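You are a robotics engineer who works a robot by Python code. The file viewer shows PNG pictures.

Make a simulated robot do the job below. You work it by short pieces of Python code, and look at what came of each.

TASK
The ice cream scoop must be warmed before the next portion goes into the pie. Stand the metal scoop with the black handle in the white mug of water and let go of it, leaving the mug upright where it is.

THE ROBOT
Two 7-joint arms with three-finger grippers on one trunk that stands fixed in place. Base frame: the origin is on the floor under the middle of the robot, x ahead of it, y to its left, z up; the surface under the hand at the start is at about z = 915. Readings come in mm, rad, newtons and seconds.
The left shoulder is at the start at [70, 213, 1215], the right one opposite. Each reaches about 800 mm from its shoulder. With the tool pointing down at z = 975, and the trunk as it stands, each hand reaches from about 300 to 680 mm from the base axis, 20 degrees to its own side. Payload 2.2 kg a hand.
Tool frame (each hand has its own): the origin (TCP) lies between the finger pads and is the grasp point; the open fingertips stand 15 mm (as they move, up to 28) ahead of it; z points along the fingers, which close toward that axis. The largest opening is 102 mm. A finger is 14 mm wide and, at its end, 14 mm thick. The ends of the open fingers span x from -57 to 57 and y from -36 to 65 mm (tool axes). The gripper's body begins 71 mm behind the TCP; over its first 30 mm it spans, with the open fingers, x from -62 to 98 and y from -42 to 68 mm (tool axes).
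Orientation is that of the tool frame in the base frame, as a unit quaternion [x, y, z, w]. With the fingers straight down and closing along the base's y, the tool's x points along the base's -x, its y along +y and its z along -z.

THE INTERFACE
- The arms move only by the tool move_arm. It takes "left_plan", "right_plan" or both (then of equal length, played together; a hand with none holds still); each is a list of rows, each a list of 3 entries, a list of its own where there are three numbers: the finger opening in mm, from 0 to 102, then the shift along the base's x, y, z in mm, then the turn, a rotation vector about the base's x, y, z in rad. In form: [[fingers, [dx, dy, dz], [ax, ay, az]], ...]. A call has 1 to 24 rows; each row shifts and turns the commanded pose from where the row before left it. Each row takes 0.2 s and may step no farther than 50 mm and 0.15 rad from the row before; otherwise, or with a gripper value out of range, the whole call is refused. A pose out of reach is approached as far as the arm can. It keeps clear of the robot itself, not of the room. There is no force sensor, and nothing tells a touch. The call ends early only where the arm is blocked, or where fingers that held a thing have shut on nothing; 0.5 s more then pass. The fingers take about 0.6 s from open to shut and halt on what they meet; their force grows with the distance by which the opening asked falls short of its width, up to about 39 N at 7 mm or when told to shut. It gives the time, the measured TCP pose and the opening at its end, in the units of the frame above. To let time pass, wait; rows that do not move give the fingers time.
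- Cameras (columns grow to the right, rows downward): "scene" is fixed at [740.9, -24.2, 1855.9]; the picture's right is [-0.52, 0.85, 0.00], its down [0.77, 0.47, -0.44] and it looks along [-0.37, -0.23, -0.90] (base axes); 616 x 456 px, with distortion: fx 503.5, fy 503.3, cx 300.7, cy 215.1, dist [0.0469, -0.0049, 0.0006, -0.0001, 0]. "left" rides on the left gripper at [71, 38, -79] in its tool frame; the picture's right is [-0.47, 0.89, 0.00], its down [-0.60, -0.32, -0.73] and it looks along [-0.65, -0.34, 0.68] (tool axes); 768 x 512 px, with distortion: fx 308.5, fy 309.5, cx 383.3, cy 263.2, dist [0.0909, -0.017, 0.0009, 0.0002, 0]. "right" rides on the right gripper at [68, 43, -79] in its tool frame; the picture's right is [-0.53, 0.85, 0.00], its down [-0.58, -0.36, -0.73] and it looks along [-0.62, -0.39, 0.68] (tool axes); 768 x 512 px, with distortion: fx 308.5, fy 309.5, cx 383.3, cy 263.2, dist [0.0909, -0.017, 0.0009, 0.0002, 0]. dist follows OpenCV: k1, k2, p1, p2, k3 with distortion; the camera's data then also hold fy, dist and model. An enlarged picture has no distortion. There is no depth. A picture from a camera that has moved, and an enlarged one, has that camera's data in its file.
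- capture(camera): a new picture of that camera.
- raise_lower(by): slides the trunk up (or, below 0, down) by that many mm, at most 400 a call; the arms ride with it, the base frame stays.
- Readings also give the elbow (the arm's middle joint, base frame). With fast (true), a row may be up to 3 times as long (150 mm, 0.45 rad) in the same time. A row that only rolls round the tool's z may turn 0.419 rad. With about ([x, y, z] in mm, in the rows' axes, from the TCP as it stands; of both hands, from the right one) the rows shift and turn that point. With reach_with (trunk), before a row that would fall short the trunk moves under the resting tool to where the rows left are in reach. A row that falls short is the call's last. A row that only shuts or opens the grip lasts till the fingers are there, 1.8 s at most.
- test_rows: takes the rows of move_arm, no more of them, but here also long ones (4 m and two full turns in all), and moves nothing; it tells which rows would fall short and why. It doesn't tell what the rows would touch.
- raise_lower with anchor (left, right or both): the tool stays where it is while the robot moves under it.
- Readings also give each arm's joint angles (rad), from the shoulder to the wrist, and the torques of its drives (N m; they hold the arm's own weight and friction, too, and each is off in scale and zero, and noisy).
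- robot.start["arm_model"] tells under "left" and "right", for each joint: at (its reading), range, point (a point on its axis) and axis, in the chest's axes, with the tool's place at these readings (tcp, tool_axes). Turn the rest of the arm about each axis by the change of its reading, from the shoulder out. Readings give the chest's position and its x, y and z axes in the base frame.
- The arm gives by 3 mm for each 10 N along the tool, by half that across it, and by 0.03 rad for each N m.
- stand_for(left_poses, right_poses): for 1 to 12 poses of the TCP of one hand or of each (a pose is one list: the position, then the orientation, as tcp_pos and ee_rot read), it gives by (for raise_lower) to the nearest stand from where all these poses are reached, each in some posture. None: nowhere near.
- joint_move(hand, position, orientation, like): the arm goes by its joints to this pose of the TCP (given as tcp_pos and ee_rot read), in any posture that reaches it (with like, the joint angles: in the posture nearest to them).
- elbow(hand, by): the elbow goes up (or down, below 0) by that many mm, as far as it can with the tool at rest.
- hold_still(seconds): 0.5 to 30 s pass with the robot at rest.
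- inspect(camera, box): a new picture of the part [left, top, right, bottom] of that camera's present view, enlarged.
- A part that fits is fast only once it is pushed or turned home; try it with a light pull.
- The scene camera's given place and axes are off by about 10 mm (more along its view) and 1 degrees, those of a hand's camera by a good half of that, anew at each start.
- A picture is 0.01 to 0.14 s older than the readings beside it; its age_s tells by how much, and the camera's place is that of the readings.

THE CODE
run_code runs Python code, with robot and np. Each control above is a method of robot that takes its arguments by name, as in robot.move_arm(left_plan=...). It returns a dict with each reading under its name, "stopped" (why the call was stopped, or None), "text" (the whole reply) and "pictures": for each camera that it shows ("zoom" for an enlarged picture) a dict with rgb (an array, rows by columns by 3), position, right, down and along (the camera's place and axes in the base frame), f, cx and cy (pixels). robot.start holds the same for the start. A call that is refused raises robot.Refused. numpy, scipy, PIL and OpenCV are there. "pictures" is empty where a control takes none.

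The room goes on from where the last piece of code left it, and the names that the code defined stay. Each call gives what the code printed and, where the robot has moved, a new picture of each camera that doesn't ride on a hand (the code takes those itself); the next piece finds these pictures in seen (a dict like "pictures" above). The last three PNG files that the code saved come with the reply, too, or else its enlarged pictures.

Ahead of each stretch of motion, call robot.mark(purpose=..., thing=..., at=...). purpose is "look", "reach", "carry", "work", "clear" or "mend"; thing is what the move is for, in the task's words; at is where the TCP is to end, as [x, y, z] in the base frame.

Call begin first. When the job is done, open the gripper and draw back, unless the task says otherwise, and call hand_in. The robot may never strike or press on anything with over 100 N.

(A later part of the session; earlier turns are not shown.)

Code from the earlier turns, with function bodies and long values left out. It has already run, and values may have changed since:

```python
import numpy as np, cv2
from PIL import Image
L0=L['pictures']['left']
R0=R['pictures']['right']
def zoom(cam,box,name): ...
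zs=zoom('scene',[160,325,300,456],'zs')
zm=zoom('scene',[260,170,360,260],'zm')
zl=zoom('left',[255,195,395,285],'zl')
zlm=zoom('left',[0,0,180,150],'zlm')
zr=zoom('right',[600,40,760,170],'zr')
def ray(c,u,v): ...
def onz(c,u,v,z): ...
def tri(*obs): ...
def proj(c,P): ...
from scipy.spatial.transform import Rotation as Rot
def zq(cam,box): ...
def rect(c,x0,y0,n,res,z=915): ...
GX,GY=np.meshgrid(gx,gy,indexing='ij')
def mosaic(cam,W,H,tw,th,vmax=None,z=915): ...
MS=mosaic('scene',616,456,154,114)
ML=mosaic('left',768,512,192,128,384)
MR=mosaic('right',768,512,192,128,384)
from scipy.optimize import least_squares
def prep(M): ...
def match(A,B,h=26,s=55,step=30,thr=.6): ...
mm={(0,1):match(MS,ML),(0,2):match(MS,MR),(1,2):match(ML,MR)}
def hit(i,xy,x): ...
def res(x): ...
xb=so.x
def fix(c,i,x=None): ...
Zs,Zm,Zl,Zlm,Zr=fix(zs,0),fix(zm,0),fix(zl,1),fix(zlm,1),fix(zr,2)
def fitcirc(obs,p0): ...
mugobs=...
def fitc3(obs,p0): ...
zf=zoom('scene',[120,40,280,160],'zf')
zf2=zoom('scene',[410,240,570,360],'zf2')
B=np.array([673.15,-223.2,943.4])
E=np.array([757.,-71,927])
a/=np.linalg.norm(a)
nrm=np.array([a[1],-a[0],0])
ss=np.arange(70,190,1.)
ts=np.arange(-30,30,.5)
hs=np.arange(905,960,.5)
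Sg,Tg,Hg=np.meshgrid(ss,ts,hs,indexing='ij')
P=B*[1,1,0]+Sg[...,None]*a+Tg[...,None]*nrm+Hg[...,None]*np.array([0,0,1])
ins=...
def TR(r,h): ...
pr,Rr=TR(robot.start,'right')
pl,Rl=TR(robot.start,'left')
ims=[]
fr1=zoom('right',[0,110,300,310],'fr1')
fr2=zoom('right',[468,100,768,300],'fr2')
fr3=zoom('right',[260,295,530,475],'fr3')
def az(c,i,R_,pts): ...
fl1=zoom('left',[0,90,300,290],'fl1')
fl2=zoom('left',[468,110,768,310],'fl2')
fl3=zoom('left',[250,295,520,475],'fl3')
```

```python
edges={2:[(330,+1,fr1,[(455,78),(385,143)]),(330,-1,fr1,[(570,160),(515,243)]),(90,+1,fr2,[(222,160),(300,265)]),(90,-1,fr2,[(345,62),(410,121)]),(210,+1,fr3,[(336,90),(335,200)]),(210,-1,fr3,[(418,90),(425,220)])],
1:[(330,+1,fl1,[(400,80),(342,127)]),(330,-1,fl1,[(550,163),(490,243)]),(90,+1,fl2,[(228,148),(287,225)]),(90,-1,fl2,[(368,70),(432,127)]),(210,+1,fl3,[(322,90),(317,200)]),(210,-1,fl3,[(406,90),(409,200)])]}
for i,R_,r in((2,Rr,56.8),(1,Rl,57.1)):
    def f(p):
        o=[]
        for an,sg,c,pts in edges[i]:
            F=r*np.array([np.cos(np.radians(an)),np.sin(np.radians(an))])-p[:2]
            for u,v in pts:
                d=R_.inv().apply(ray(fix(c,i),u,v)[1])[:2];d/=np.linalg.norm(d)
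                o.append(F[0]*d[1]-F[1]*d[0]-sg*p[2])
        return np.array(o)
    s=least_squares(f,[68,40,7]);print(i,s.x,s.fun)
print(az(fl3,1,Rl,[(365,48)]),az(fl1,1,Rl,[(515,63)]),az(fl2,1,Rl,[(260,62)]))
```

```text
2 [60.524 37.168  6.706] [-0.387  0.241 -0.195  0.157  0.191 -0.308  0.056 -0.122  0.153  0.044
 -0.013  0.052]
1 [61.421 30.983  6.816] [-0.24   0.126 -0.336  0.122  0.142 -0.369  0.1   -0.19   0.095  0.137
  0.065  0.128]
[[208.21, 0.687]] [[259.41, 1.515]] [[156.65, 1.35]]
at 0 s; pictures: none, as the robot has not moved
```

```python
def fpt(an,r,z): return np.array([r*np.cos(np.radians(an)),r*np.sin(np.radians(an)),z])
tips={2:[(330,fr1,535,77),(90,fr2,250,63),(210,fr3,377,52)],1:[(330,fl1,515,63),(90,fl2,260,62),(210,fl3,365,48)]}
sct=[(zf,pr,Rr,210,177,404),(zf,pr,Rr,90,450,413),(zf2,pl,Rl,210,88,312)]
sig2=np.r_[10,10,20,[np.radians(.8)]*3,([10]*3+[np.radians(.5)]*3)*2,10]
def res2(x,parts=False):
    r=[x/sig2];e_=[];t_=[];s_=[]
    for i,p_,R_,rr in((2,pr,Rr,56.9),(1,pl,Rl,57.0)):
        for an,sg,c,pts in edges[i]:
            for u,v in pts:
                o,d=ray(fix(c,i,x),u,v);o=R_.inv().apply(o-p_);d=R_.inv().apply(d)[:2];d/=np.linalg.norm(d)
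                F=fpt(an,rr,0)-o;e_.append(F[0]*d[1]-F[1]*d[0]-sg*6.8)
        for an,c,u,v in tips[i]:
            o,d=ray(fix(c,i,x),u,v);o=R_.inv().apply(o-p_);d=R_.inv().apply(d)
            t_.append(o[2]+(np.linalg.norm((fpt(an,rr,0)-o)[:2])-5.3)*d[2]/np.hypot(d[0],d[1])-15)
    for c,p_,R_,an,u,v in sct:
        s_+=list((proj(fix(c,0,x),p_+R_.apply(fpt(an,57,12)))[0]-[u,v])/2.8)
    r+=[np.array(e_)/.7,np.array(t_)/1.5,np.array(s_)/1.2]
    for (i,j),m in mm.items():
        e=(hit(i,m[:,:2],x)-hit(j,m[:,2:],x)).ravel()/.3
        r.append(e/(1+e*e/4)**.25)
    return r if parts else np.concatenate(r)
so2=least_squares(res2,xb,x_scale=sig2,diff_step=1e-4);x2=so2.x
for i in range(3): print(x2[6*i:6*i+3],np.degrees(x2[6*i+3:6*i+6]))
print(x2[18]);pp=res2(x2,True);print(pp[1],pp[2],pp[3],[np.median(abs(q)) for q in pp[4:]])
xb_old=xb.copy();xb=x2
Zs,Zm,Zl,Zlm,Zr=fix(zs,0),fix(zm,0),fix(zl,1),fix(zlm,1),fix(zr,2)
print('spot',tri((Zs,506,280),(Zl,569,28),(Zr,490,83)))
print('hend',tri((Zs,408,438),(Zl,698,226),(Zr,510,330)))
print('hstart',tri((Zs,326,256),(Zl,417,240),(Zr,228,364)))
mugobs=[(Zm,mugobs[0][1]),(Zlm,mugobs[1][1])]
print('mug rim',fitcirc(mugobs,[380,-230,1010,40])[0])
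print('bowl rim',fitc3([(Zs,[(252,44),(311,102),(252,165),(193,105),(211,61),(293,61),(294,146),(211,148)]),(Zl,[(68,243),(148,185),(256,262),(175,319),(95,200),(228,215),(100,293),(235,300)])],[670,-230,945,28,0,0])[0])
```

```text
[-11.778   3.397 -23.416] [ 0.732 -0.554  0.584]
[  9.101  -5.78  -10.982] [ 0.183 -0.339  0.667]
[ 7.362 -3.902 -7.933] [-0.065  0.176 -0.136]
-1.435936336049862
[-0.284  0.609  0.28   0.777 -0.056 -0.794 -0.215 -0.481 -0.008 -0.178
 -0.064  0.01  -0.209  0.313 -0.212  0.441  0.287 -0.459  0.053 -0.372
  0.109  0.165  0.046  0.128] [-0.63  -0.052 -0.881 -0.155  0.126 -0.478] [ 0.59  -1.028  0.269 -0.694  1.473 -0.859] [np.float64(0.129650926996695), np.float64(0.187963146579586), np.float64(0.09596361085615113)]
spot (array([676.6, -76.3, 914.2]), [0.2, 0.2, 0.0])
hend (array([757.9, -74.7, 924.2]), [2.4, 0.8, 2.0])
hstart (array([ 714. , -153.1,  934. ]), [0.7, 0.8, 0.7])
mug rim [ 373.617 -217.588 1008.796   39.776]
bowl rim [ 676.373 -224.048  940.671   28.648    0.034    0.054]
at 0 s; pictures: none, as the robot has not moved
```

```python
B=np.array([676.4,-224.05,940.7]);TZ=914.
a=np.array([.483,.876,0]);a/=np.linalg.norm(a);nrm=np.array([a[1],-a[0],0]);Z=np.array([0,0,1.])
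def grasp(phi,s=107,h=15.5):
    phi=np.radians(phi)
    y=np.cos(phi)*nrm+np.sin(phi)*Z;z=np.sin(phi)*nrm-np.cos(phi)*Z
    Rg=Rot.from_matrix(np.c_[a,y,z])
    c=B*[1,1,0]+s*a-0.5*nrm+(TZ+h)*Z
    return c-Rg.apply([0,6.8,20.5]),Rg
am=robot.start['arm_model']['right']
def fk(q,chest=np.array([.8,1.1,1215.5])):
    Rm=np.eye(3);t=np.zeros(3);pts=[]
    for k in range(7):
        p=np.array(am['point'][k]);ax=np.array(am['axis'][k]);ax/=np.linalg.norm(ax)
        pts.append(Rm@p+t+chest)
        Q=Rot.from_rotvec(ax*(q[k]-am['at'][k])).as_matrix()
        t=t+Rm@(p-Q@p);Rm=Rm@Q
    return Rm@np.array(am['tcp'])+t+chest,Rm@np.array(am['tool_axes']).T,np.array(pts)
for e in (.035,.1,.2,.3,.4):
    q=list(am['at']);q[3]=e;pt=fk(q)[2];print(e,np.linalg.norm(pt[5]-pt[1]))
for phi in (22,24,26,28,30,33):
    pg,Rg=grasp(phi);w=pg-Rg.apply([0,0,213.5])
    print(phi,pg,w,np.linalg.norm((w-[70.8,-212.2,0])[:2]),np.linalg.norm(w-[70.8,-212.2,1215.5]))
    print('  ',robot.stand_for(right_poses=[list(pg)+list(Rg.as_quat())])['text'])
    print('  ',robot.test_rows(right_plan=[[72,list(pg-pr),list((Rg*Rr.inv()).as_rotvec())]])['text'])
```

```text
0.035 580.902993799207
0.1 582.1362946327511
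0.2 582.8347560466161
0.3 582.0787084871478
0.4 579.8700505682625
22 [ 715.38  -123.356  945.96 ] [ 645.342  -84.739 1143.914] 588.5106434772763 592.8485272345259
   by: None
   right hand would fall short: row 1 (row 1: the arm is stretched; short by 12.0 mm and 0.052 rad; no clear posture reaches the last pose from here; it does with the tool turned by [0.419, -0.227, 0.192] rad about the base axes; with reach_with the robot looks for a place from which the rows are in reach)
24 [ 714.884 -123.082  945.462] [ 638.839  -81.153 1140.504] 582.9594535573875 587.7636857779347
   by: None
   right hand would fall short: row 1 (row 1: the arm is stretched; short by 5.0 mm and 0.017 rad; the last pose is in reach with the trunk moved by -50.0 mm; with reach_with the robot looks for a place from which the rows are in reach)
26 [ 714.404 -122.818  944.944] [ 632.445  -77.628 1136.837] 577.5416823928202 582.874155261362
   by: None
   every row is in reach
28 [ 713.94  -122.562  944.408] [ 626.166  -74.166 1132.917] 572.2629152645225 578.1909213698575
   by: None
   every row is in reach
30 [ 713.493 -122.315  943.854] [ 620.011  -70.772 1128.75 ] 567.1283673386548 573.7248096186593
   by: None
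   every row is in reach
33 [ 712.854 -121.963  942.989] [ 611.027  -65.818 1122.045] 559.7074363174589 567.4558860493371
   by: None
   every row is in reach
at 0 s; pictures: scene
```

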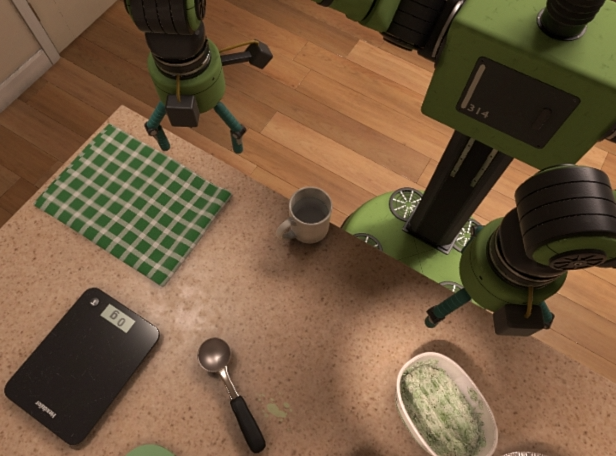

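```python
M=np.array([373.6,-217.6,1008.8])
u0=a-.064*Z;u0/=np.linalg.norm(u0);w0=np.cross(nrm,u0);print(w0)
Rs0=Rot.from_matrix(np.c_[u0,np.cross(w0,u0),w0])
def scoop_pose(azd,lam,c=-5,zc=950):
    d=np.array([np.cos(np.radians(azd)),np.sin(np.radians(azd)),0]);lam=np.radians(lam)
    u=np.cos(lam)*Z+np.sin(lam)*d;w=-np.cos(lam)*d+np.sin(lam)*Z
    return M*[1,1,0]+c*d+zc*Z,Rot.from_matrix(np.c_[u,np.cross(w,u),w])
pg,Rg=grasp(26,110,15.5)
Bt=Rg.inv().apply(B-pg);Rst=Rg.inv()*Rs0
def tool_for(ps,Rs):
    Rt=Rs*Rst.inv();return ps-Rt.apply(Bt),Rt
def chain(p,R_,poses,g=40):
    rows=[]
    for p2,R2 in poses:
        rows.append([g,list(map(float,p2-p)),list(map(float,(R2*R_.inv()).as_rotvec()))]);p,R_=p2,R2
    return rows
off=60*Z
def ik(p,R_,q0,chest):
    lo,hi=np.array(am['range']).T
    def f(q):
        t,Rm,_=fk(q,chest);return np.r_[(t-p),200*Rot.from_matrix(Rm@R_.as_matrix().T).as_rotvec(),.3*(q-q0)]
    s=least_squares(f,np.clip(q0,lo+1e-3,hi-1e-3),bounds=(lo,hi));return s.x,np.linalg.norm(s.fun[:6])
for azd in (30,50,70,90,110,130):
    pf,Rf=tool_for(*scoop_pose(azd,23))
    print(azd,pf,Rf.apply([0,0,1]),'wrist',pf-Rf.apply([0,0,213.5]),'turn',(Rf*Rg.inv()).magnitude())
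    print('  ',robot.test_rows(right_plan=chain(pr,Rr,[(pg+off+60*Z-25*nrm,Rg),(pg+off,Rg),(pg+off+60*Z-25*nrm,Rg),(pf+off+110*Z,Rf),(pf+off,Rf),(pf+off+Rf.apply([20,0,-80]),Rf)]))['text'])
for v in (182,):
    for z in (918,922,926,930): print(z,np.linalg.norm((onz(Zm,308,v,z)-M)[:2]))
im=np.clip((zm['rgb'].astype(float)-30)*4,0,255).astype(np.uint8)[70:300,180:440]
im2=np.clip((zlm['rgb'].astype(float)-25)*4,0,255).astype(np.uint8)[:460,:460]
Image.fromarray(np.hstack([cv2.resize(im,None,fx=2,fy=2),im2])).save('in.png')
```

```text
[0.031 0.056 0.998]
30 [ 389.548 -190.381 1055.199] [ 0.954  0.044 -0.298] wrist [ 185.944 -199.861 1118.743] turn 1.3332660704056152
   right hand would fall short: row 4, 5, 6 (row 4: joint 4 at its end (1 is at the shoulder); short by 95.0 mm and 0.349 rad; the last pose is in reach with the trunk moved by -250.0 mm; with reach_with the robot looks for a place from which the rows are in reach)
50 [ 379.277 -186.568 1055.199] [ 0.881  0.368 -0.298] wrist [ 191.194 -265.113 1118.743] turn 1.246517397335185
   right hand would fall short: row 4, 5, 6 (row 4: joint 4 at its end (1 is at the shoulder); short by 91.0 mm and 0.314 rad; the last pose is in reach with the trunk moved by -250.0 mm; with reach_with the robot looks for a place from which the rows are in reach)
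70 [ 368.321 -186.498 1055.199] [ 0.702  0.647 -0.298] wrist [ 218.444 -324.634 1118.743] turn 1.2417086733907743
   right hand would fall short: row 4, 5, 6 (row 4: joint 4 at its end (1 is at the shoulder); short by 57.0 mm and 0.192 rad; the last pose is in reach with the trunk moved by -150.0 mm; with reach_with the robot looks for a place from which the rows are in reach)
90 [ 358.002 -190.179 1055.199] [ 0.438  0.848 -0.298] wrist [ 264.409 -371.246 1118.743] turn 1.3197508424321462
   every row is in reach
110 [ 349.564 -197.168 1055.199] [ 0.122  0.947 -0.298] wrist [ 323.544 -399.325 1118.743] turn 1.467257439470819
   every row is in reach
130 [ 344.025 -206.621 1055.199] [-0.209  0.931 -0.298] wrist [ 388.717 -405.486 1118.743] turn 1.6654495532931677
   every row is in reach
918 43.81977568867519
922 41.85133006416711
926 39.88294221269169
930 37.91462113234084
at 0 s; pictures: scene, in.png
```

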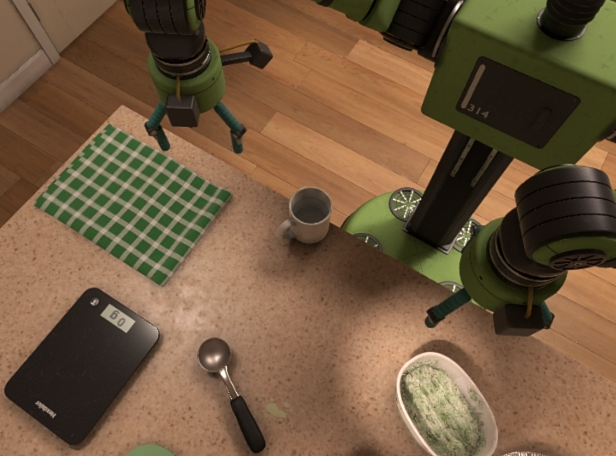

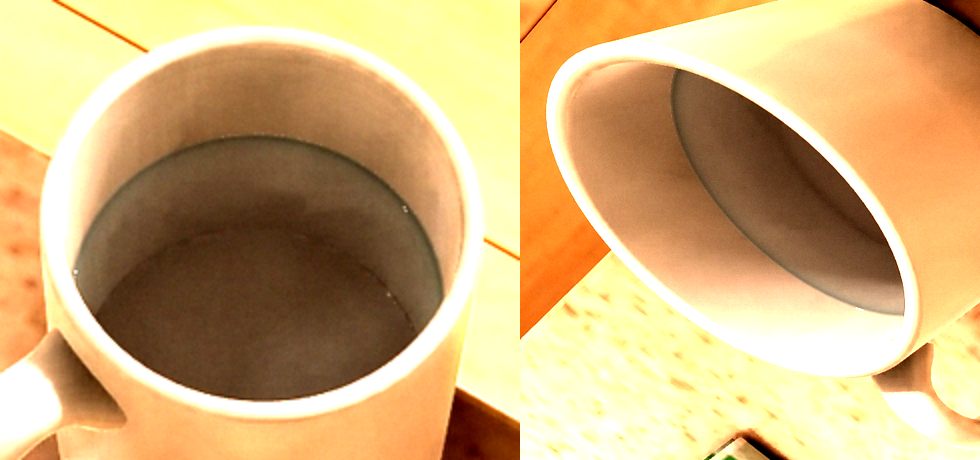

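```python
from scipy.spatial.transform import Slerp
def ease(n,ramp=.3):
    t=(np.arange(n)+.5)/n;v=np.minimum(1,np.minimum(t,1-t)/ramp);return np.cumsum(v)/v.sum()
cmd=[pr.copy(),Rr]
def rows_for(poses,gs):
    rows=chain(cmd[0],cmd[1],poses)
    for r_,g in zip(rows,np.broadcast_to(gs,len(rows))): r_[0]=float(g)
    return rows
def go(poses,gs,test=True):
    global last
    rows=rows_for(poses,gs)
    if test:
        t=robot.test_rows(right_plan=rows)['text']
        if 'every row' not in t: print('NOT MOVED',t);return
    last=robot.move_arm(right_plan=rows)
    cmd[0],cmd[1]=poses[-1]
    p_,R_=TR(last,'right')
    print('t',last['t'],'stopped',last['stopped'],'tcp',p_,'err',p_-cmd[0],np.degrees((R_*cmd[1].inv()).as_rotvec()),'grip',last['right_gripper_width'])
    print(' q',last['right_joint angles'],'tau',last['right_joint torques'],'elbow',last['right_elbow'],'chest',last['chest position'])
    return last
ppre=pg+45*Z-12*nrm
robot.mark(purpose='reach',thing='the metal scoop with the black handle',at=[float(v) for v in pg.round()])
r=robot.raise_lower(by=-60);print(r['text'])
cmd=list(TR(r,'right'))
sl=Slerp([0,1],Rot.concatenate([cmd[1],Rg]));print((Rg*cmd[1].inv()).magnitude())
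e=ease(19,.2);p0=cmd[0];pc=ppre+110*Z-30*nrm
poses=[((1-t)**2*p0+2*t*(1-t)*pc+t*t*ppre,sl(min(t,1))) for t in e]
go(poses,[100]*8+[92,84,76]+[70]*8)
H1=robot.capture(camera='right')['pictures']['right'];Image.fromarray(H1['rgb']).save('h1.png')
```

```text
t: 1.3
left_tcp_pos: [484.4, 65.0, 1214.7]
left_ee_rot: [0.0, 1.0, 0.0, 0.0]
left_gripper_width: 100.2
left_joint angles: [2.058, 0.253, -1.398, 1.154, -1.225, 2.012, -2.121]
left_joint torques: [12.38, -0.07, 1.77, -3.83, -0.04, 0.18, 0.42]
left_elbow: [331.2, 259.6, 1302.6]
right_tcp_pos: [452.2, -350.5, 1195.6]
right_ee_rot: [0.0, 1.0, 0.0, 0.0]
right_gripper_width: 99.6
right_joint angles: [2.293, 0.955, -1.782, 1.408, -1.211, 2.012, -2.651]
right_joint torques: [14.98, -5.37, 8.51, -1.48, 0.01, -0.02, 0.04]
right_elbow: [222.5, -445.6, 1280.7]
trunk travel left (down, up): [-693.0, 247.0]
chest position: [-0.1, -0.8, 1155.6]
chest axes: [[1.0, 0.0, -0.0001], [0.0, 1.0, 0.0], [0.0001, 0.0, 1.0]]
2.1048298180176537
t 5.8 stopped None tcp [ 706.3 -113.6  989.2] err [ 0.956  0.796 -0.744] [ 0.205  0.127 -0.242] grip 68.1
 q [1.747, -0.017, -2.061, 0.564, -1.457, 1.244, -0.469] tau [24.05, 0.15, 4.82, -2.82, -0.47, -0.33, 0.03] elbow [372.8, -182.0, 1194.0] chest [-0.2, -0.9, 1156.0]
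at 6 s; pictures: scene, h1.png
```

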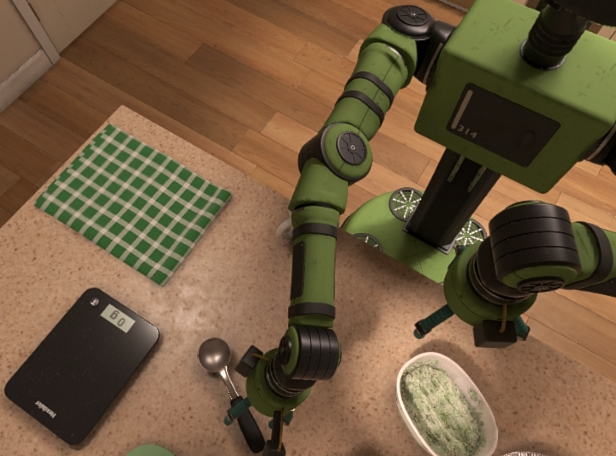

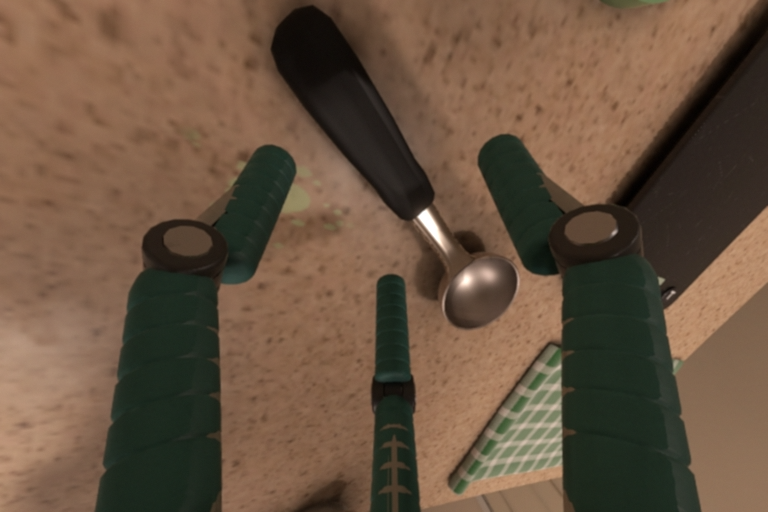

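```python
def cR(c): return np.c_[c['right'],c['down'],c['along']]
def fixh(c,x=None,ex=np.zeros(6)):
    x=xb if x is None else x
    T=cR(c)@cR(R0).T
    return fix(c,0,np.r_[T@x[12:15],T@x[15:18]]+ex)
def mosaic_h(z):
    out=np.zeros(GX.shape+(3,),np.uint8);best=np.full(GX.shape,9.)
    P=np.c_[GX.ravel(),GY.ravel(),np.full(GX.size,z)]
    for top in range(0,512,171):
        for left in range(0,768,256):
            q=fixh(zq('right',[left,top,min(768,left+256),min(512,top+171)]))
            uv=proj(q,P).reshape(GX.shape+(2,)).astype(np.float32)
            h,w=q['rgb'].shape[:2]
            d=np.maximum(abs(uv[...,0]-w/2)/(w/2-1),abs(uv[...,1]-h/2)/(h/2-1))
            im=cv2.remap(cv2.GaussianBlur(q['rgb'],(0,0),1),uv[...,0],uv[...,1],cv2.INTER_LINEAR)
            m=(d<1)&(d<best)&(((P-q['position'])@q['along']).reshape(GX.shape)>0)
            out[m]=im[m];best[m]=d[m]
    return out
MH=mosaic_h(915);H1f=fixh(H1)
mh={0:match(MS,MH,step=22),1:match(ML,MH,step=22),2:match(MR,MH,step=22)}
print({k:len(v) for k,v in mh.items()})
def hit_h(xy,x):
    d=(np.c_[xy,np.full(len(xy),915)]-H1f['position'])@cR(H1f)
    c=fixh(H1,x,x[19:25]);d=d@cR(c).T;o=c['position']
    return (o+d*((915+x[18]-o[2])/d[:,2])[:,None])[:,:2]
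sige=np.r_[[.8]*3,[.003]*3]
def res3(x,parts=False):
    r=res2(x[:19],True)+[x[19:]/sige]
    for i,m in mh.items():
        e=(hit(i,m[:,:2],x)-hit_h(m[:,2:],x)).ravel()/.3
        r.append(e/(1+e*e/4)**.4)
    return r if parts else np.concatenate(r)
so3=least_squares(res3,np.r_[xb,np.zeros(6)],x_scale=np.r_[sig2,sige]);x3=so3.x
for i in range(3): print(x3[6*i:6*i+3],np.degrees(x3[6*i+3:6*i+6]))
print(x3[18:]);pp=res3(x3,True);print(pp[1],pp[2],pp[3],[np.median(abs(q)).round(2) for q in pp[4:]])
xb=x3[:19]
Zs,Zm,Zl,Zlm,Zr=fix(zs,0),fix(zm,0),fix(zl,1),fix(zlm,1),fix(zr,2);H1g=fixh(H1,x3,x3[19:])
print('hstart',tri((Zs,326,256),(Zl,417,240),(Zr,228,364)))
mugobs=[(Zm,mugobs[0][1]),(Zlm,mugobs[1][1])]
print('mug rim',fitcirc(mugobs,[380,-230,1010,40])[0])
print('bowl rim',fitc3([(Zs,[(252,44),(311,102),(252,165),(193,105),(211,61),(293,61),(294,146),(211,148)]),(Zl,[(68,243),(148,185),(256,262),(175,319),(95,200),(228,215),(100,293),(235,300)]),(H1g,[(519,278),(442,304),(467,328),(493,254)])],[670,-230,945,28,0,0]))
zh=zoom('right',[230,0,560,240],'zh')
p1,R1=TR(last,'right')
for an,u,v in((330,278,146),(90,497,136),(210,390,275)):
    o,d=ray(fixh(H1),u,v);o=R1.inv().apply(o-p1);d=R1.inv().apply(d);F=fpt(an,41.05,0)-o
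    print(an,'tip z',o[2]+(np.linalg.norm(F[:2])-5.3)*d[2]/np.hypot(d[0],d[1]),'lat',(F[0]*d[1]-F[1]*d[0])/np.hypot(d[0],d[1]))
```

```text
{0: 151, 1: 173, 2: 137}
[-11.502   2.923 -23.169] [ 0.741 -0.54   0.523]
[  9.22   -5.854 -10.701] [ 0.189 -0.344  0.611]
[ 7.075 -3.889 -7.777] [-0.06   0.165 -0.193]
[-1.136  0.13   2.175  0.023 -0.001 -0.001  0.   ]
[ 0.193  1.09   0.738  1.24  -0.073 -0.813 -0.308 -0.576  0.365  0.199
  0.272  0.352 -0.295  0.227 -0.269  0.384  0.522 -0.221  0.315 -0.109
  0.271  0.33   0.23   0.316] [-0.668  0.078 -0.885 -0.429 -0.147 -0.732] [ 0.596 -0.715  0.274 -0.443  1.64  -0.856] [np.float64(0.13), np.float64(0.19), np.float64(0.1), np.float64(0.18), np.float64(0.29), np.float64(0.21), np.float64(0.21)]
hstart (array([ 713.9, -153.4,  934.2]), [0.7, 0.8, 0.7])
mug rim [ 373.458 -217.563 1009.057   39.776]
bowl rim (array([ 676.49 , -224.556,  940.296,   28.646,    0.03 ,    0.06 ]), array([ 0.386,  0.439,  0.042, -0.209,  0.914, -0.329,  0.781, -1.029,
        0.151,  0.007,  0.04 ,  0.432, -0.482, -0.862, -0.282, -0.281,
       -0.03 ,  0.342, -0.545,  0.517]))
zh (512, 768, 3) {'position': array([ 742. ,  -57.1, 1078.2]), 'right': array([ 0.406, -0.837,  0.366]), 'down': array([-0.846, -0.192,  0.498]), 'along': array([-0.346, -0.512, -0.786]), 'f': 695.1, 'cx': 359.3, 'cy': 562.9, 'age_s': 0.046}
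330 tip z 24.740764167037653 lat 0.37216799818701685
90 tip z 21.99298432596167 lat -3.075972049124652
210 tip z 22.22912344238138 lat -1.2766351305397416
at 6 s; pictures: zh.png
```

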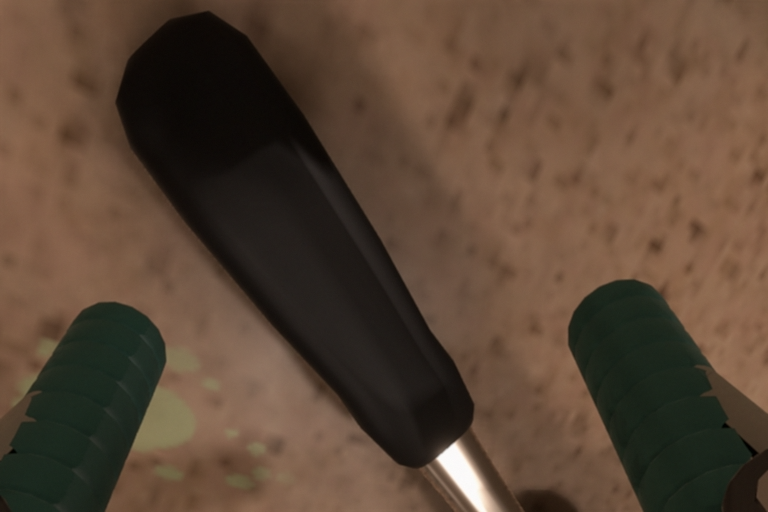

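```python
Zh=fixh(zh,x3,x3[19:]);B=np.array([676.5,-224.5,940.4]);TZ=913.9
ss=np.arange(70,190,1.);ts=np.arange(-30,30,.25);hs=np.arange(900,960,.25)
def section(s):
    Tg,Hg=np.meshgrid(ts,hs,indexing='ij');P=B*[1,1,0]+s*a+Tg[...,None]*nrm+Hg[...,None]*Z
    ms=[]
    for c,th in ((Zs,58),(Zl,58),(Zr,50),(Zh,30)):
        f=c['rgb'].astype(float)
        m=((f[...,0]<th)|((f[...,0]<75)&(f[...,0]<1.45*f[...,2]))).astype(np.uint8)
        m=cv2.morphologyEx(m,cv2.MORPH_CLOSE,np.ones((5,5)));m=cv2.morphologyEx(m,cv2.MORPH_OPEN,np.ones((9,9)))
        uv=proj(c,P.reshape(-1,3)).round().astype(int)
        ms.append(m[uv[:,1].clip(0,m.shape[0]-1),uv[:,0].clip(0,m.shape[1]-1)].reshape(Tg.shape)>0)
    return Tg,Hg,ms
ims=[]
for s in (88,95,110,122,134,150):
    Tg,Hg,ms=section(s);m=np.all(ms,0)
    print(s,Tg[m].min(),Tg[m].max(),Hg[m].min()-TZ,Hg[m].max()-TZ,Tg[m].mean().round(1),(Hg[m].mean()-TZ).round(1))
    im=(np.sum(ms,0)*30+m*130).astype(np.uint8);im[:,int((TZ-900)*4)]=0;ims.append(im.T[::-1])
Image.fromarray(np.hstack(ims)).save('hull.png')
pg,Rg=grasp(26,110,15.5)
for op,tz in ((68,24),(55,26.5),(41,27.7)):
    for an in (330,210,90):
        c=pg+Rg.apply(fpt(an,op/2+7,tz-7));print(op,an,'s %.1f t %.1f h %.1f'%((c-B)@a,(c-B)@nrm,c[2]-TZ))
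```

```text
88 -12.25 11.25 3.1000000000000227 32.60000000000002 -1.8 19.0
95 -13.25 12.25 -5.399999999999977 42.85000000000002 -1.5 18.4
110 -14.5 13.5 -13.899999999999977 45.85000000000002 -1.0 13.4
122 -15.5 14.25 -13.899999999999977 45.85000000000002 -1.1 13.2
134 -16.0 14.25 -13.899999999999977 45.85000000000002 -1.3 13.5
150 -16.25 14.25 -13.899999999999977 37.60000000000002 -1.2 10.9
68 330 s 145.5 t -26.6 h 6.7
68 210 s 74.5 t -26.6 h 6.7
68 90 s 110.0 t 28.7 h 33.6
55 330 s 139.9 t -22.6 h 5.9
55 210 s 80.1 t -22.6 h 5.9
55 90 s 110.0 t 24.0 h 28.5
41 330 s 133.8 t -18.9 h 6.3
41 210 s 86.2 t -18.9 h 6.3
41 90 s 110.0 t 18.2 h 24.4
at 6 s; pictures: hull.png
```

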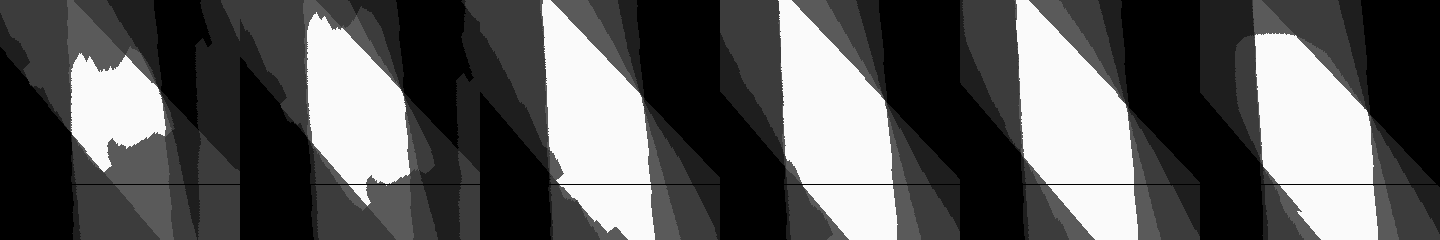

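```python
pg0,Rg0=grasp(26,109,16.2)
c0=pg0+Rg0.apply([0,6.8,20.5]);Rg=Rot.from_rotvec(np.radians(4)*Z)*Rg0;pg=c0-Rg.apply([0,6.8,20.5]);print(pg)
robot.mark(purpose='reach',thing='the metal scoop with the black handle',at=[float(v) for v in pg.round()])
p0=cmd[0];sl=Slerp([0,1],Rot.concatenate([cmd[1],Rg]))
e=[.18,.48,.75,.92,1,1,1]
go([(p0+(pg-p0)*t,sl(t)) for t in e],[70]*6+[25])
H2=robot.capture(camera='right')['pictures']['right'];Image.fromarray(H2['rgb']).save('h2.png')
zh2=zoom('right',[230,40,560,400],'zh2')
```

```text
[ 714.994 -122.456  945.544]
t 8.2 stopped None tcp [ 714.4 -123.4  948.6] err [-0.594 -0.944  3.056] [-0.274 -0.24  -0.329] grip 35.8
 q [1.662, -0.012, -2.066, 0.515, -1.482, 1.152, -0.552] tau [20.09, -0.3, 3.63, -2.31, -0.21, -0.81, 0.11] elbow [369.7, -185.9, 1169.7] chest [-2.0, 0.1, 1155.4]
zh2 (512, 768, 3) {'position': array([ 746.5,  -62.9, 1038.2]), 'right': array([ 0.459, -0.806,  0.374]), 'down': array([-0.834, -0.244,  0.495]), 'along': array([-0.308, -0.539, -0.784]), 'f': 453.4, 'cx': 367.9, 'cy': 314.9, 'age_s': 0.038}
at 8 s; pictures: scene, h2.png, zh2.png
```

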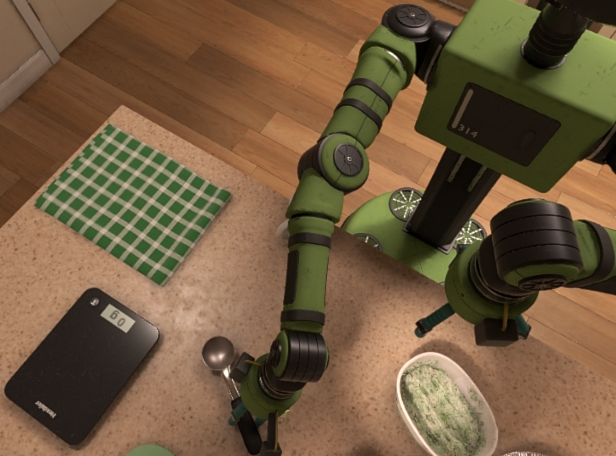

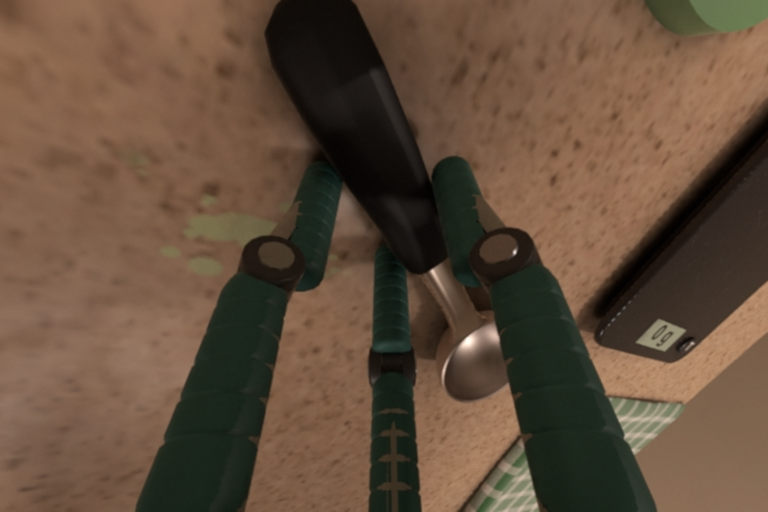

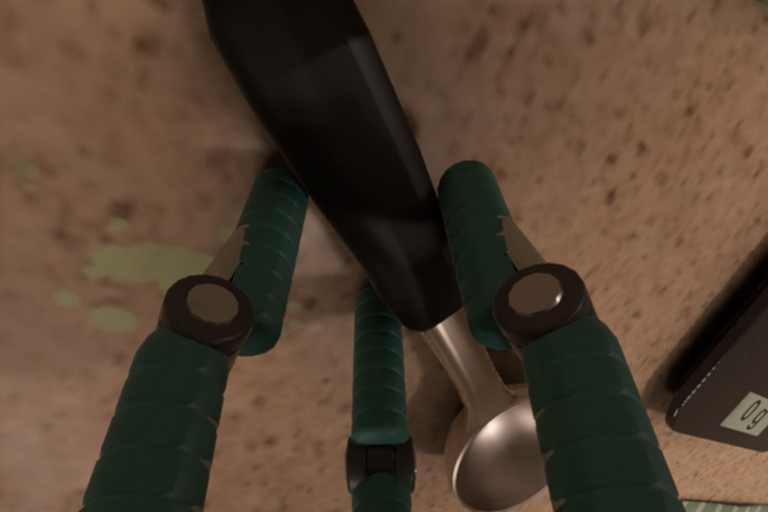

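```python
robot.mark(purpose='carry',thing='the metal scoop with the black handle',at=[352,-195,1055])
p0=cmd[0];dv=np.array([-18,-3,48.])
go([(p0+dv*t,Rg) for t in (.15,.45,.8,1)],25)
H3=robot.capture(camera='right')['pictures']['right'];Image.fromarray(H3['rgb']).save('h3.png')
zh3=zoom('right',[230,40,560,400],'zh3')
zs3=zoom('scene',[160,315,320,456],'zs3')
```

```text
t 9.6 stopped None tcp [ 696.4 -125.3  992.4] err [-0.594  0.156 -1.144] [-0.07   0.319 -0.305] grip 35.8
 q [1.803, 0.101, -2.061, 0.784, -1.485, 1.208, -0.438] tau [25.89, 0.7, 6.4, -2.57, -0.67, -0.38, 0.02] elbow [366.9, -217.8, 1212.7] chest [0.9, 0.1, 1156.0]
zh3 (512, 768, 3) {'position': array([ 730.7,  -66.1, 1081.1]), 'right': array([ 0.461, -0.806,  0.37 ]), 'down': array([-0.831, -0.246,  0.499]), 'along': array([-0.311, -0.538, -0.784]), 'f': 453.4, 'cx': 367.9, 'cy': 314.9, 'age_s': 0.043}
zs3 (456, 616, 3) {'position': array([ 740.9,  -24.2, 1855.9]), 'right': array([-0.524,  0.852,  0.   ]), 'down': array([ 0.766,  0.471, -0.438]), 'along': array([-0.373, -0.23 , -0.899]), 'f': 1650.5, 'cx': 505.7, 'cy': -325.9, 'age_s': 0.044}
at 10 s; pictures: scene, h3.png, zh3.png, zs3.png
```

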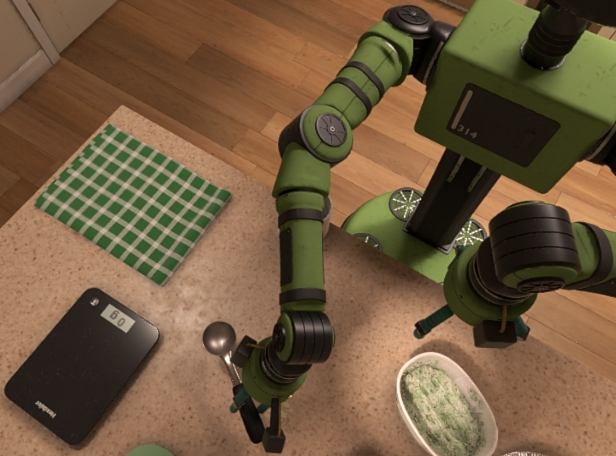

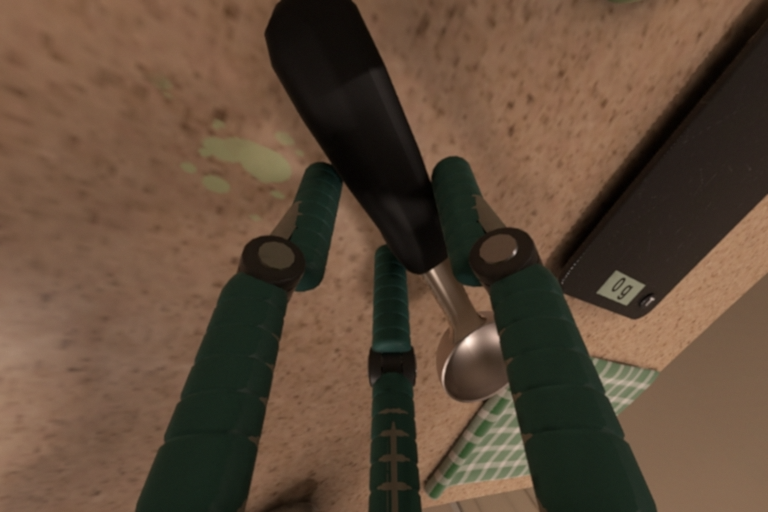

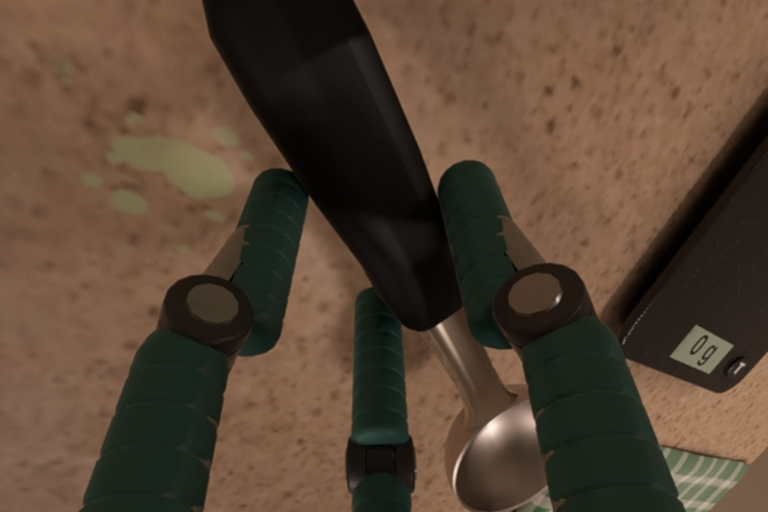

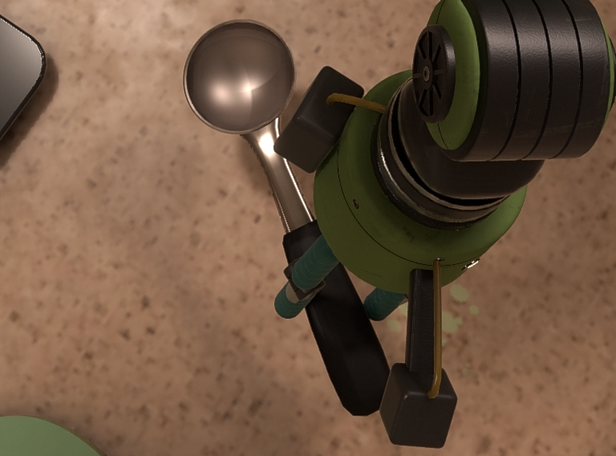

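```python
zh4=zoom('right',[400,290,560,410],'zh4')
zs4=zoom('scene',[185,312,260,368],'zs4')
```

```text
zh4 (512, 768, 3) {'position': array([ 730.7,  -66.1, 1081.1]), 'right': array([ 0.461, -0.806,  0.37 ]), 'down': array([-0.831, -0.246,  0.499]), 'along': array([-0.311, -0.538, -0.784]), 'f': 1344.2, 'cx': -26.3, 'cy': -113.1, 'age_s': 0.043}
zs4 (456, 616, 3) {'position': array([ 740.9,  -24.2, 1855.9]), 'right': array([-0.524,  0.852,  0.   ]), 'down': array([ 0.766,  0.471, -0.438]), 'along': array([-0.373, -0.23 , -0.899]), 'f': 4122.5, 'cx': 945.3, 'cy': -790.3, 'age_s': 0.044}
at 10 s; pictures: zh4.png, zs4.png
```

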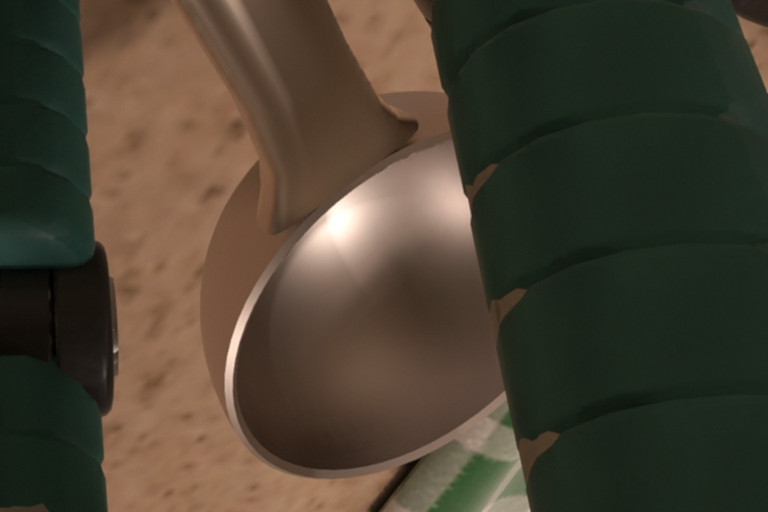

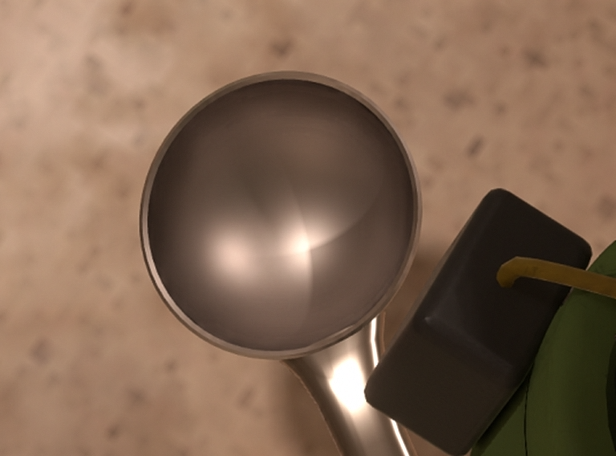

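```python
p3,R3=TR(last,'right')
ob=[(fix(zs4,0),[(285,71),(422,205),(276,359),(139,222),(180,117),(381,112),(381,313),(180,319)]),(fixh(zh4,x3,x3[19:]),[(225,385),(328,478),(260,457),(420,457),(500,404),(250,292),(310,215),(380,162),(445,133)])]
s_,f_=fitc3(ob,[650,-220,990,28.6,0.1,0]);print(s_,f_)
Bw=s_[:3];ww=np.array([s_[4],s_[5],1]);ww/=np.linalg.norm(ww)
hst=tri((fix(zs3,0),300,228),(fixh(zh3,x3,x3[19:]),437,310));print(hst)
# handle end: on the scene ray, 4.4 mm under the rim plane
o,d=ray(fix(zs3,0),366,410);Ew=o+d*((Bw-4.4*ww-o)@ww)/(d@ww);print(Ew,np.linalg.norm(Ew-Bw))
uw=Ew+4.4*ww-Bw;uw/=np.linalg.norm(uw)
Bt=R3.inv().apply(Bw-p3-x3[19:22]);Rst=R3.inv()*Rot.from_matrix(np.c_[uw,np.cross(ww,uw),ww])
print('Bt',Bt,Rst.as_matrix())
print('handle at s=110',Bt+Rst.apply([110,0,-4.4]))
M=np.array([373.5,-217.6,1009])
pf,Rf=tool_for(*scoop_pose(97,22,-4,950));print(pf,Rf.as_matrix(),pf-Rf.apply([0,0,213.5]),(Rf*Rg.inv()).magnitude())
def rimgap(p_,R_,op):
    P=np.array([p_+R_.apply(fpt(210,op/2+7,z)) for z in np.linspace(-22,21,20)])
    return np.min(np.hypot(np.linalg.norm((P-M)[:,:2],axis=1)-37.3,P[:,2]-(M[2]-2.5)))-9.5
print([(op,round(rimgap(pf,Rf,op),1)) for op in (36,45,52,60,70,80)])
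pab=pf+108*Z
def bez(P,t): return (1-t)**3*P[0]+3*t*(1-t)**2*P[1]+3*t*t*(1-t)*P[2]+t**3*P[3]
sl=Slerp([0,1],Rot.concatenate([cmd[1],Rf]));e=ease(18,.3)
PP=[cmd[0],cmd[0]+[-60,-10,110],pab+[110,20,25],pab]
poses=[(bez(PP,t),sl(min(t,1))) for t in e]
for p_,R_ in poses: print(p_.round(),(p_+R_.apply(Bt)).round(),(p_-R_.apply([0,0,213.5])).round())
print(robot.test_rows(right_plan=rows_for(poses+[(pf,Rf),(pf+Rf.apply([30,0,-90]),Rf)],25))['text'])
```

```text
[ 653.668 -223.485  983.987   28.392    0.078    0.081] [ 0.507  0.89   0.02  -0.298  0.271  0.396  0.774 -0.612 -0.682 -0.608
 -0.897  0.063  0.231 -0.343 -0.21   0.045  0.453]
(array([ 697.3, -155.8,  976.4]), [0.3, 0.3])
[748.093 -82.92  960.782] 170.918562125491
Bt [-109.031   -0.314    9.633] [[ 0.983  0.154  0.103]
 [ 0.09  -0.881  0.464]
 [ 0.162 -0.447 -0.88 ]]
handle at s=110 [-1.382  7.514 31.308]
[ 350.743 -203.066 1055.347] [[-0.186  0.923  0.336]
 [ 0.252 -0.286  0.924]
 [ 0.95   0.257 -0.18 ]] [ 278.926 -400.434 1093.691] 1.446067731176679
[(36, np.float64(11.9)), (45, np.float64(7.8)), (52, np.float64(4.6)), (60, np.float64(1.1)), (70, np.float64(-3.0)), (80, np.float64(-6.5))]
[ 696. -126.  996.] [ 654. -226.  986.] [ 610.  -88. 1188.]
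[ 691. -126. 1003.] [ 651. -227.  990.] [ 604.  -96. 1196.]
[ 684. -128. 1015.] [ 646. -229.  997.] [ 594. -108. 1208.]
[ 671. -130. 1031.] [ 637. -231. 1006.] [ 578. -126. 1223.]
[ 653. -134. 1051.] [ 623. -234. 1016.] [ 556. -150. 1240.]
[ 629. -140. 1073.] [ 605. -237. 1028.] [ 528. -179. 1258.]
[ 602. -146. 1094.] [ 583. -239. 1039.] [ 499. -209. 1270.]
[ 573. -153. 1113.] [ 560. -241. 1048.] [ 469. -238. 1279.]
[ 543. -161. 1129.] [ 536. -241. 1056.] [ 439. -266. 1283.]
[ 511. -168. 1143.] [ 510. -241. 1061.] [ 410. -293. 1283.]
[ 479. -176. 1154.] [ 483. -240. 1066.] [ 381. -319. 1278.]
[ 448. -183. 1162.] [ 457. -238. 1068.] [ 354. -342. 1268.]
[ 417. -190. 1167.] [ 431. -234. 1068.] [ 328. -363. 1253.]
[ 392. -195. 1168.] [ 409. -231. 1066.] [ 309. -379. 1238.]
[ 373. -199. 1167.] [ 393. -227. 1063.] [ 295. -389. 1223.]
[ 361. -201. 1165.] [ 382. -224. 1060.] [ 286. -396. 1212.]
[ 353. -203. 1164.] [ 376. -222. 1059.] [ 281. -399. 1204.]
[ 351. -203. 1163.] [ 374. -222. 1058.] [ 279. -400. 1202.]
every row is in reach
at 10 s; pictures: scene
```

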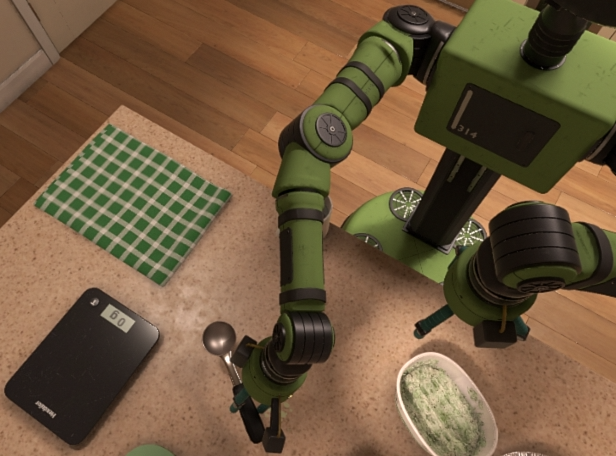

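```python
Ew=onz(fix(zs3,0),366,410,968.5)
uw=Ew+4.4*ww-Bw;print(np.linalg.norm(uw));uw/=np.linalg.norm(uw);w2=ww-(ww@uw)*uw;w2/=np.linalg.norm(w2)
Rst=R3.inv()*Rot.from_matrix(np.c_[uw,np.cross(w2,uw),w2]);print(Bt+Rst.apply([110,0,-4.4]))
pf,Rf=tool_for(*scoop_pose(97,22,-4,950));pab=pf+106*Z;print(pf)
robot.mark(purpose='carry',thing='the metal scoop with the black handle',at=[float(v) for v in pf.round()])
sl=Slerp([0,1],Rot.concatenate([cmd[1],Rf]));e=ease(18,.3)
PP=[cmd[0],cmd[0]+[-60,-10,110],pab+[110,20,25],pab]
go([(bez(PP,t),sl(min(t,1))) for t in e],25)
H5=robot.capture(camera='right')['pictures']['right'];Image.fromarray(H5['rgb']).save('h5.png')
zh5=zoom('right',[350,260,620,440],'zh5')
zs5=zoom('scene',[230,140,390,260],'zs5')
```

```text
170.54443142543624
[-0.729  9.493 26.777]
[ 350.524 -198.292 1054.347]
t 13.7 stopped None tcp [ 349.6 -197.9 1158.7] err [-0.924  0.392 -1.647] [-0.255  0.073 -0.056] grip 35.8
 q [2.101, 1.799, -1.815, 2.339, -0.522, 0.815, -1.204] tau [5.82, -3.87, 8.68, -0.53, 0.94, -1.45, -0.05] elbow [36.3, -513.3, 1126.7] chest [0.9, 0.1, 1155.7]
zh5 (512, 768, 3) {'position': array([ 351.7, -261.5, 1252.2]), 'right': array([ 0.879, -0.393, -0.27 ]), 'down': array([-0.477, -0.741, -0.473]), 'along': array([-0.014,  0.545, -0.838]), 'f': 905.0, 'cx': 100.4, 'cy': 9.3, 'age_s': 0.024}
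zs5 (456, 616, 3) {'position': array([ 740.9,  -24.2, 1855.9]), 'right': array([-0.524,  0.852,  0.   ]), 'down': array([ 0.766,  0.471, -0.438]), 'along': array([-0.373, -0.23 , -0.899]), 'f': 1911.8, 'cx': 272.6, 'cy': 284.9, 'age_s': 0.025}
at 14 s; pictures: scene, h5.png, zh5.png, zs5.png
```

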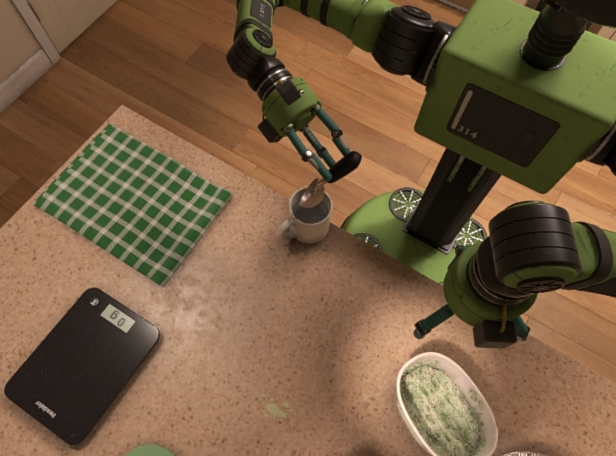

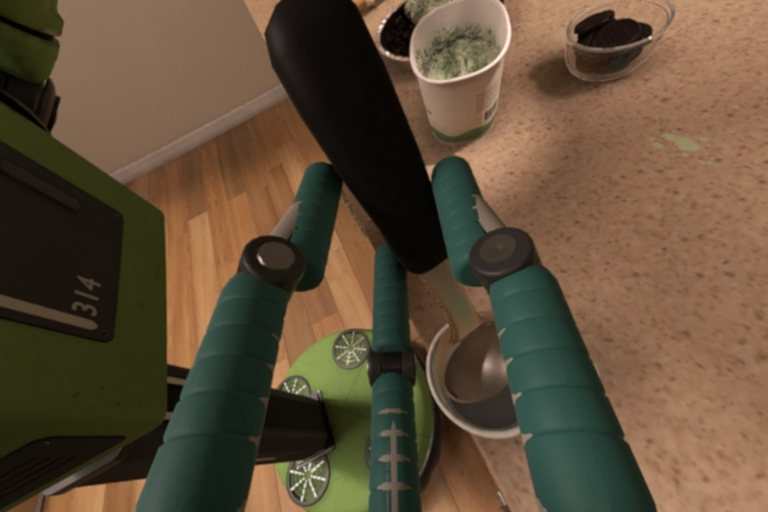

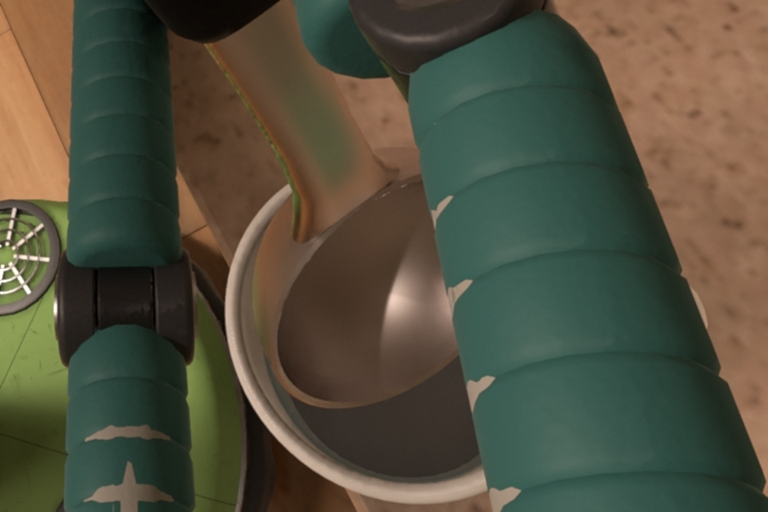

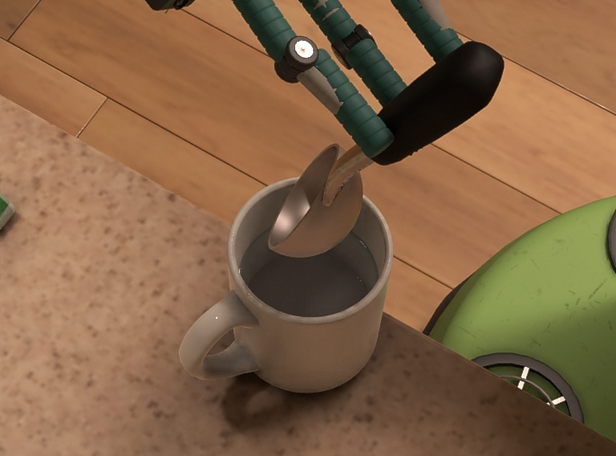

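```python
p5,R5=TR(last,'right');Zh5=fixh(zh5);Zs5=fix(zs5,0)
rp=[(225,315),(236,252),(262,209),(286,186),(240,388),(290,452),(350,489),(420,503),(480,494)]
P=np.array([onz(Zh5,u,v,1009)[:2] for u,v in rp])
s=least_squares(lambda p:np.linalg.norm(P-p[:2],axis=1)-p[2],[373,-217,40]);print('mug by hand cam',s.x,s.fun)
Bw5=p5+R5.apply(Bt);print('bowl predicted',Bw5)
Rs5=R5*Rst
th=np.linspace(0,2*np.pi,40)
ring=Bw5+Rs5.apply(np.c_[28.6*np.cos(th),28.6*np.sin(th),0*th])
axis=Bw5+Rs5.apply([[s,0,-4.4] for s in (40,60,80,110,140,171)])
mr=lambda r,z: np.c_[M[0]+r*np.cos(th),M[1]+r*np.sin(th),0*th+z]
zs6=zq('scene',[275,165,365,250]);zl6=zq('left',[0,0,200,170])
for nm,c in (('o1',Zh5),('o2',fix(zs6,0))):
    im=c['rgb'].copy()
    for Pp,col in ((ring,(255,0,0)),(axis,(255,255,0)),(mr(39.8,1009),(0,255,255))):
        for u,v in proj(c,Pp): cv2.circle(im,(int(round(u)),int(round(v))),1,col,-1)
    Image.fromarray(im).save(nm+'.png')
for u,v in ((270,135),(300,185),(340,225)):
    print([(z,round(np.linalg.norm((onz(Zlm,u,v,z)-M)[:2]),1)) for z in (920,925,930,935,940)])
im=cv2.GaussianBlur(np.mean([zq('scene',[285,185,335,230])['rgb'] for _ in range(4)],0),(0,0),1)
Image.fromarray(np.clip((im-35)*5,0,255).astype(np.uint8)).save('in.png')
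```

```text
mug by hand cam [ 374.656 -218.049   39.714] [-0.052 -0.045 -0.09   0.022  0.436 -0.137 -0.239 -0.148  0.253]
bowl predicted [ 372.908 -221.664 1054.428]
[(920, np.float64(46.3)), (925, np.float64(42.2)), (930, np.float64(38.1)), (935, np.float64(34.1)), (940, np.float64(30.2))]
[(920, np.float64(48.5)), (925, np.float64(44.2)), (930, np.float64(39.9)), (935, np.float64(35.5)), (940, np.float64(31.2))]
[(920, np.float64(48.6)), (925, np.float64(44.4)), (930, np.float64(40.2)), (935, np.float64(36.1)), (940, np.float64(31.9))]
at 14 s; pictures: o1.png, o2.png, in.png
```

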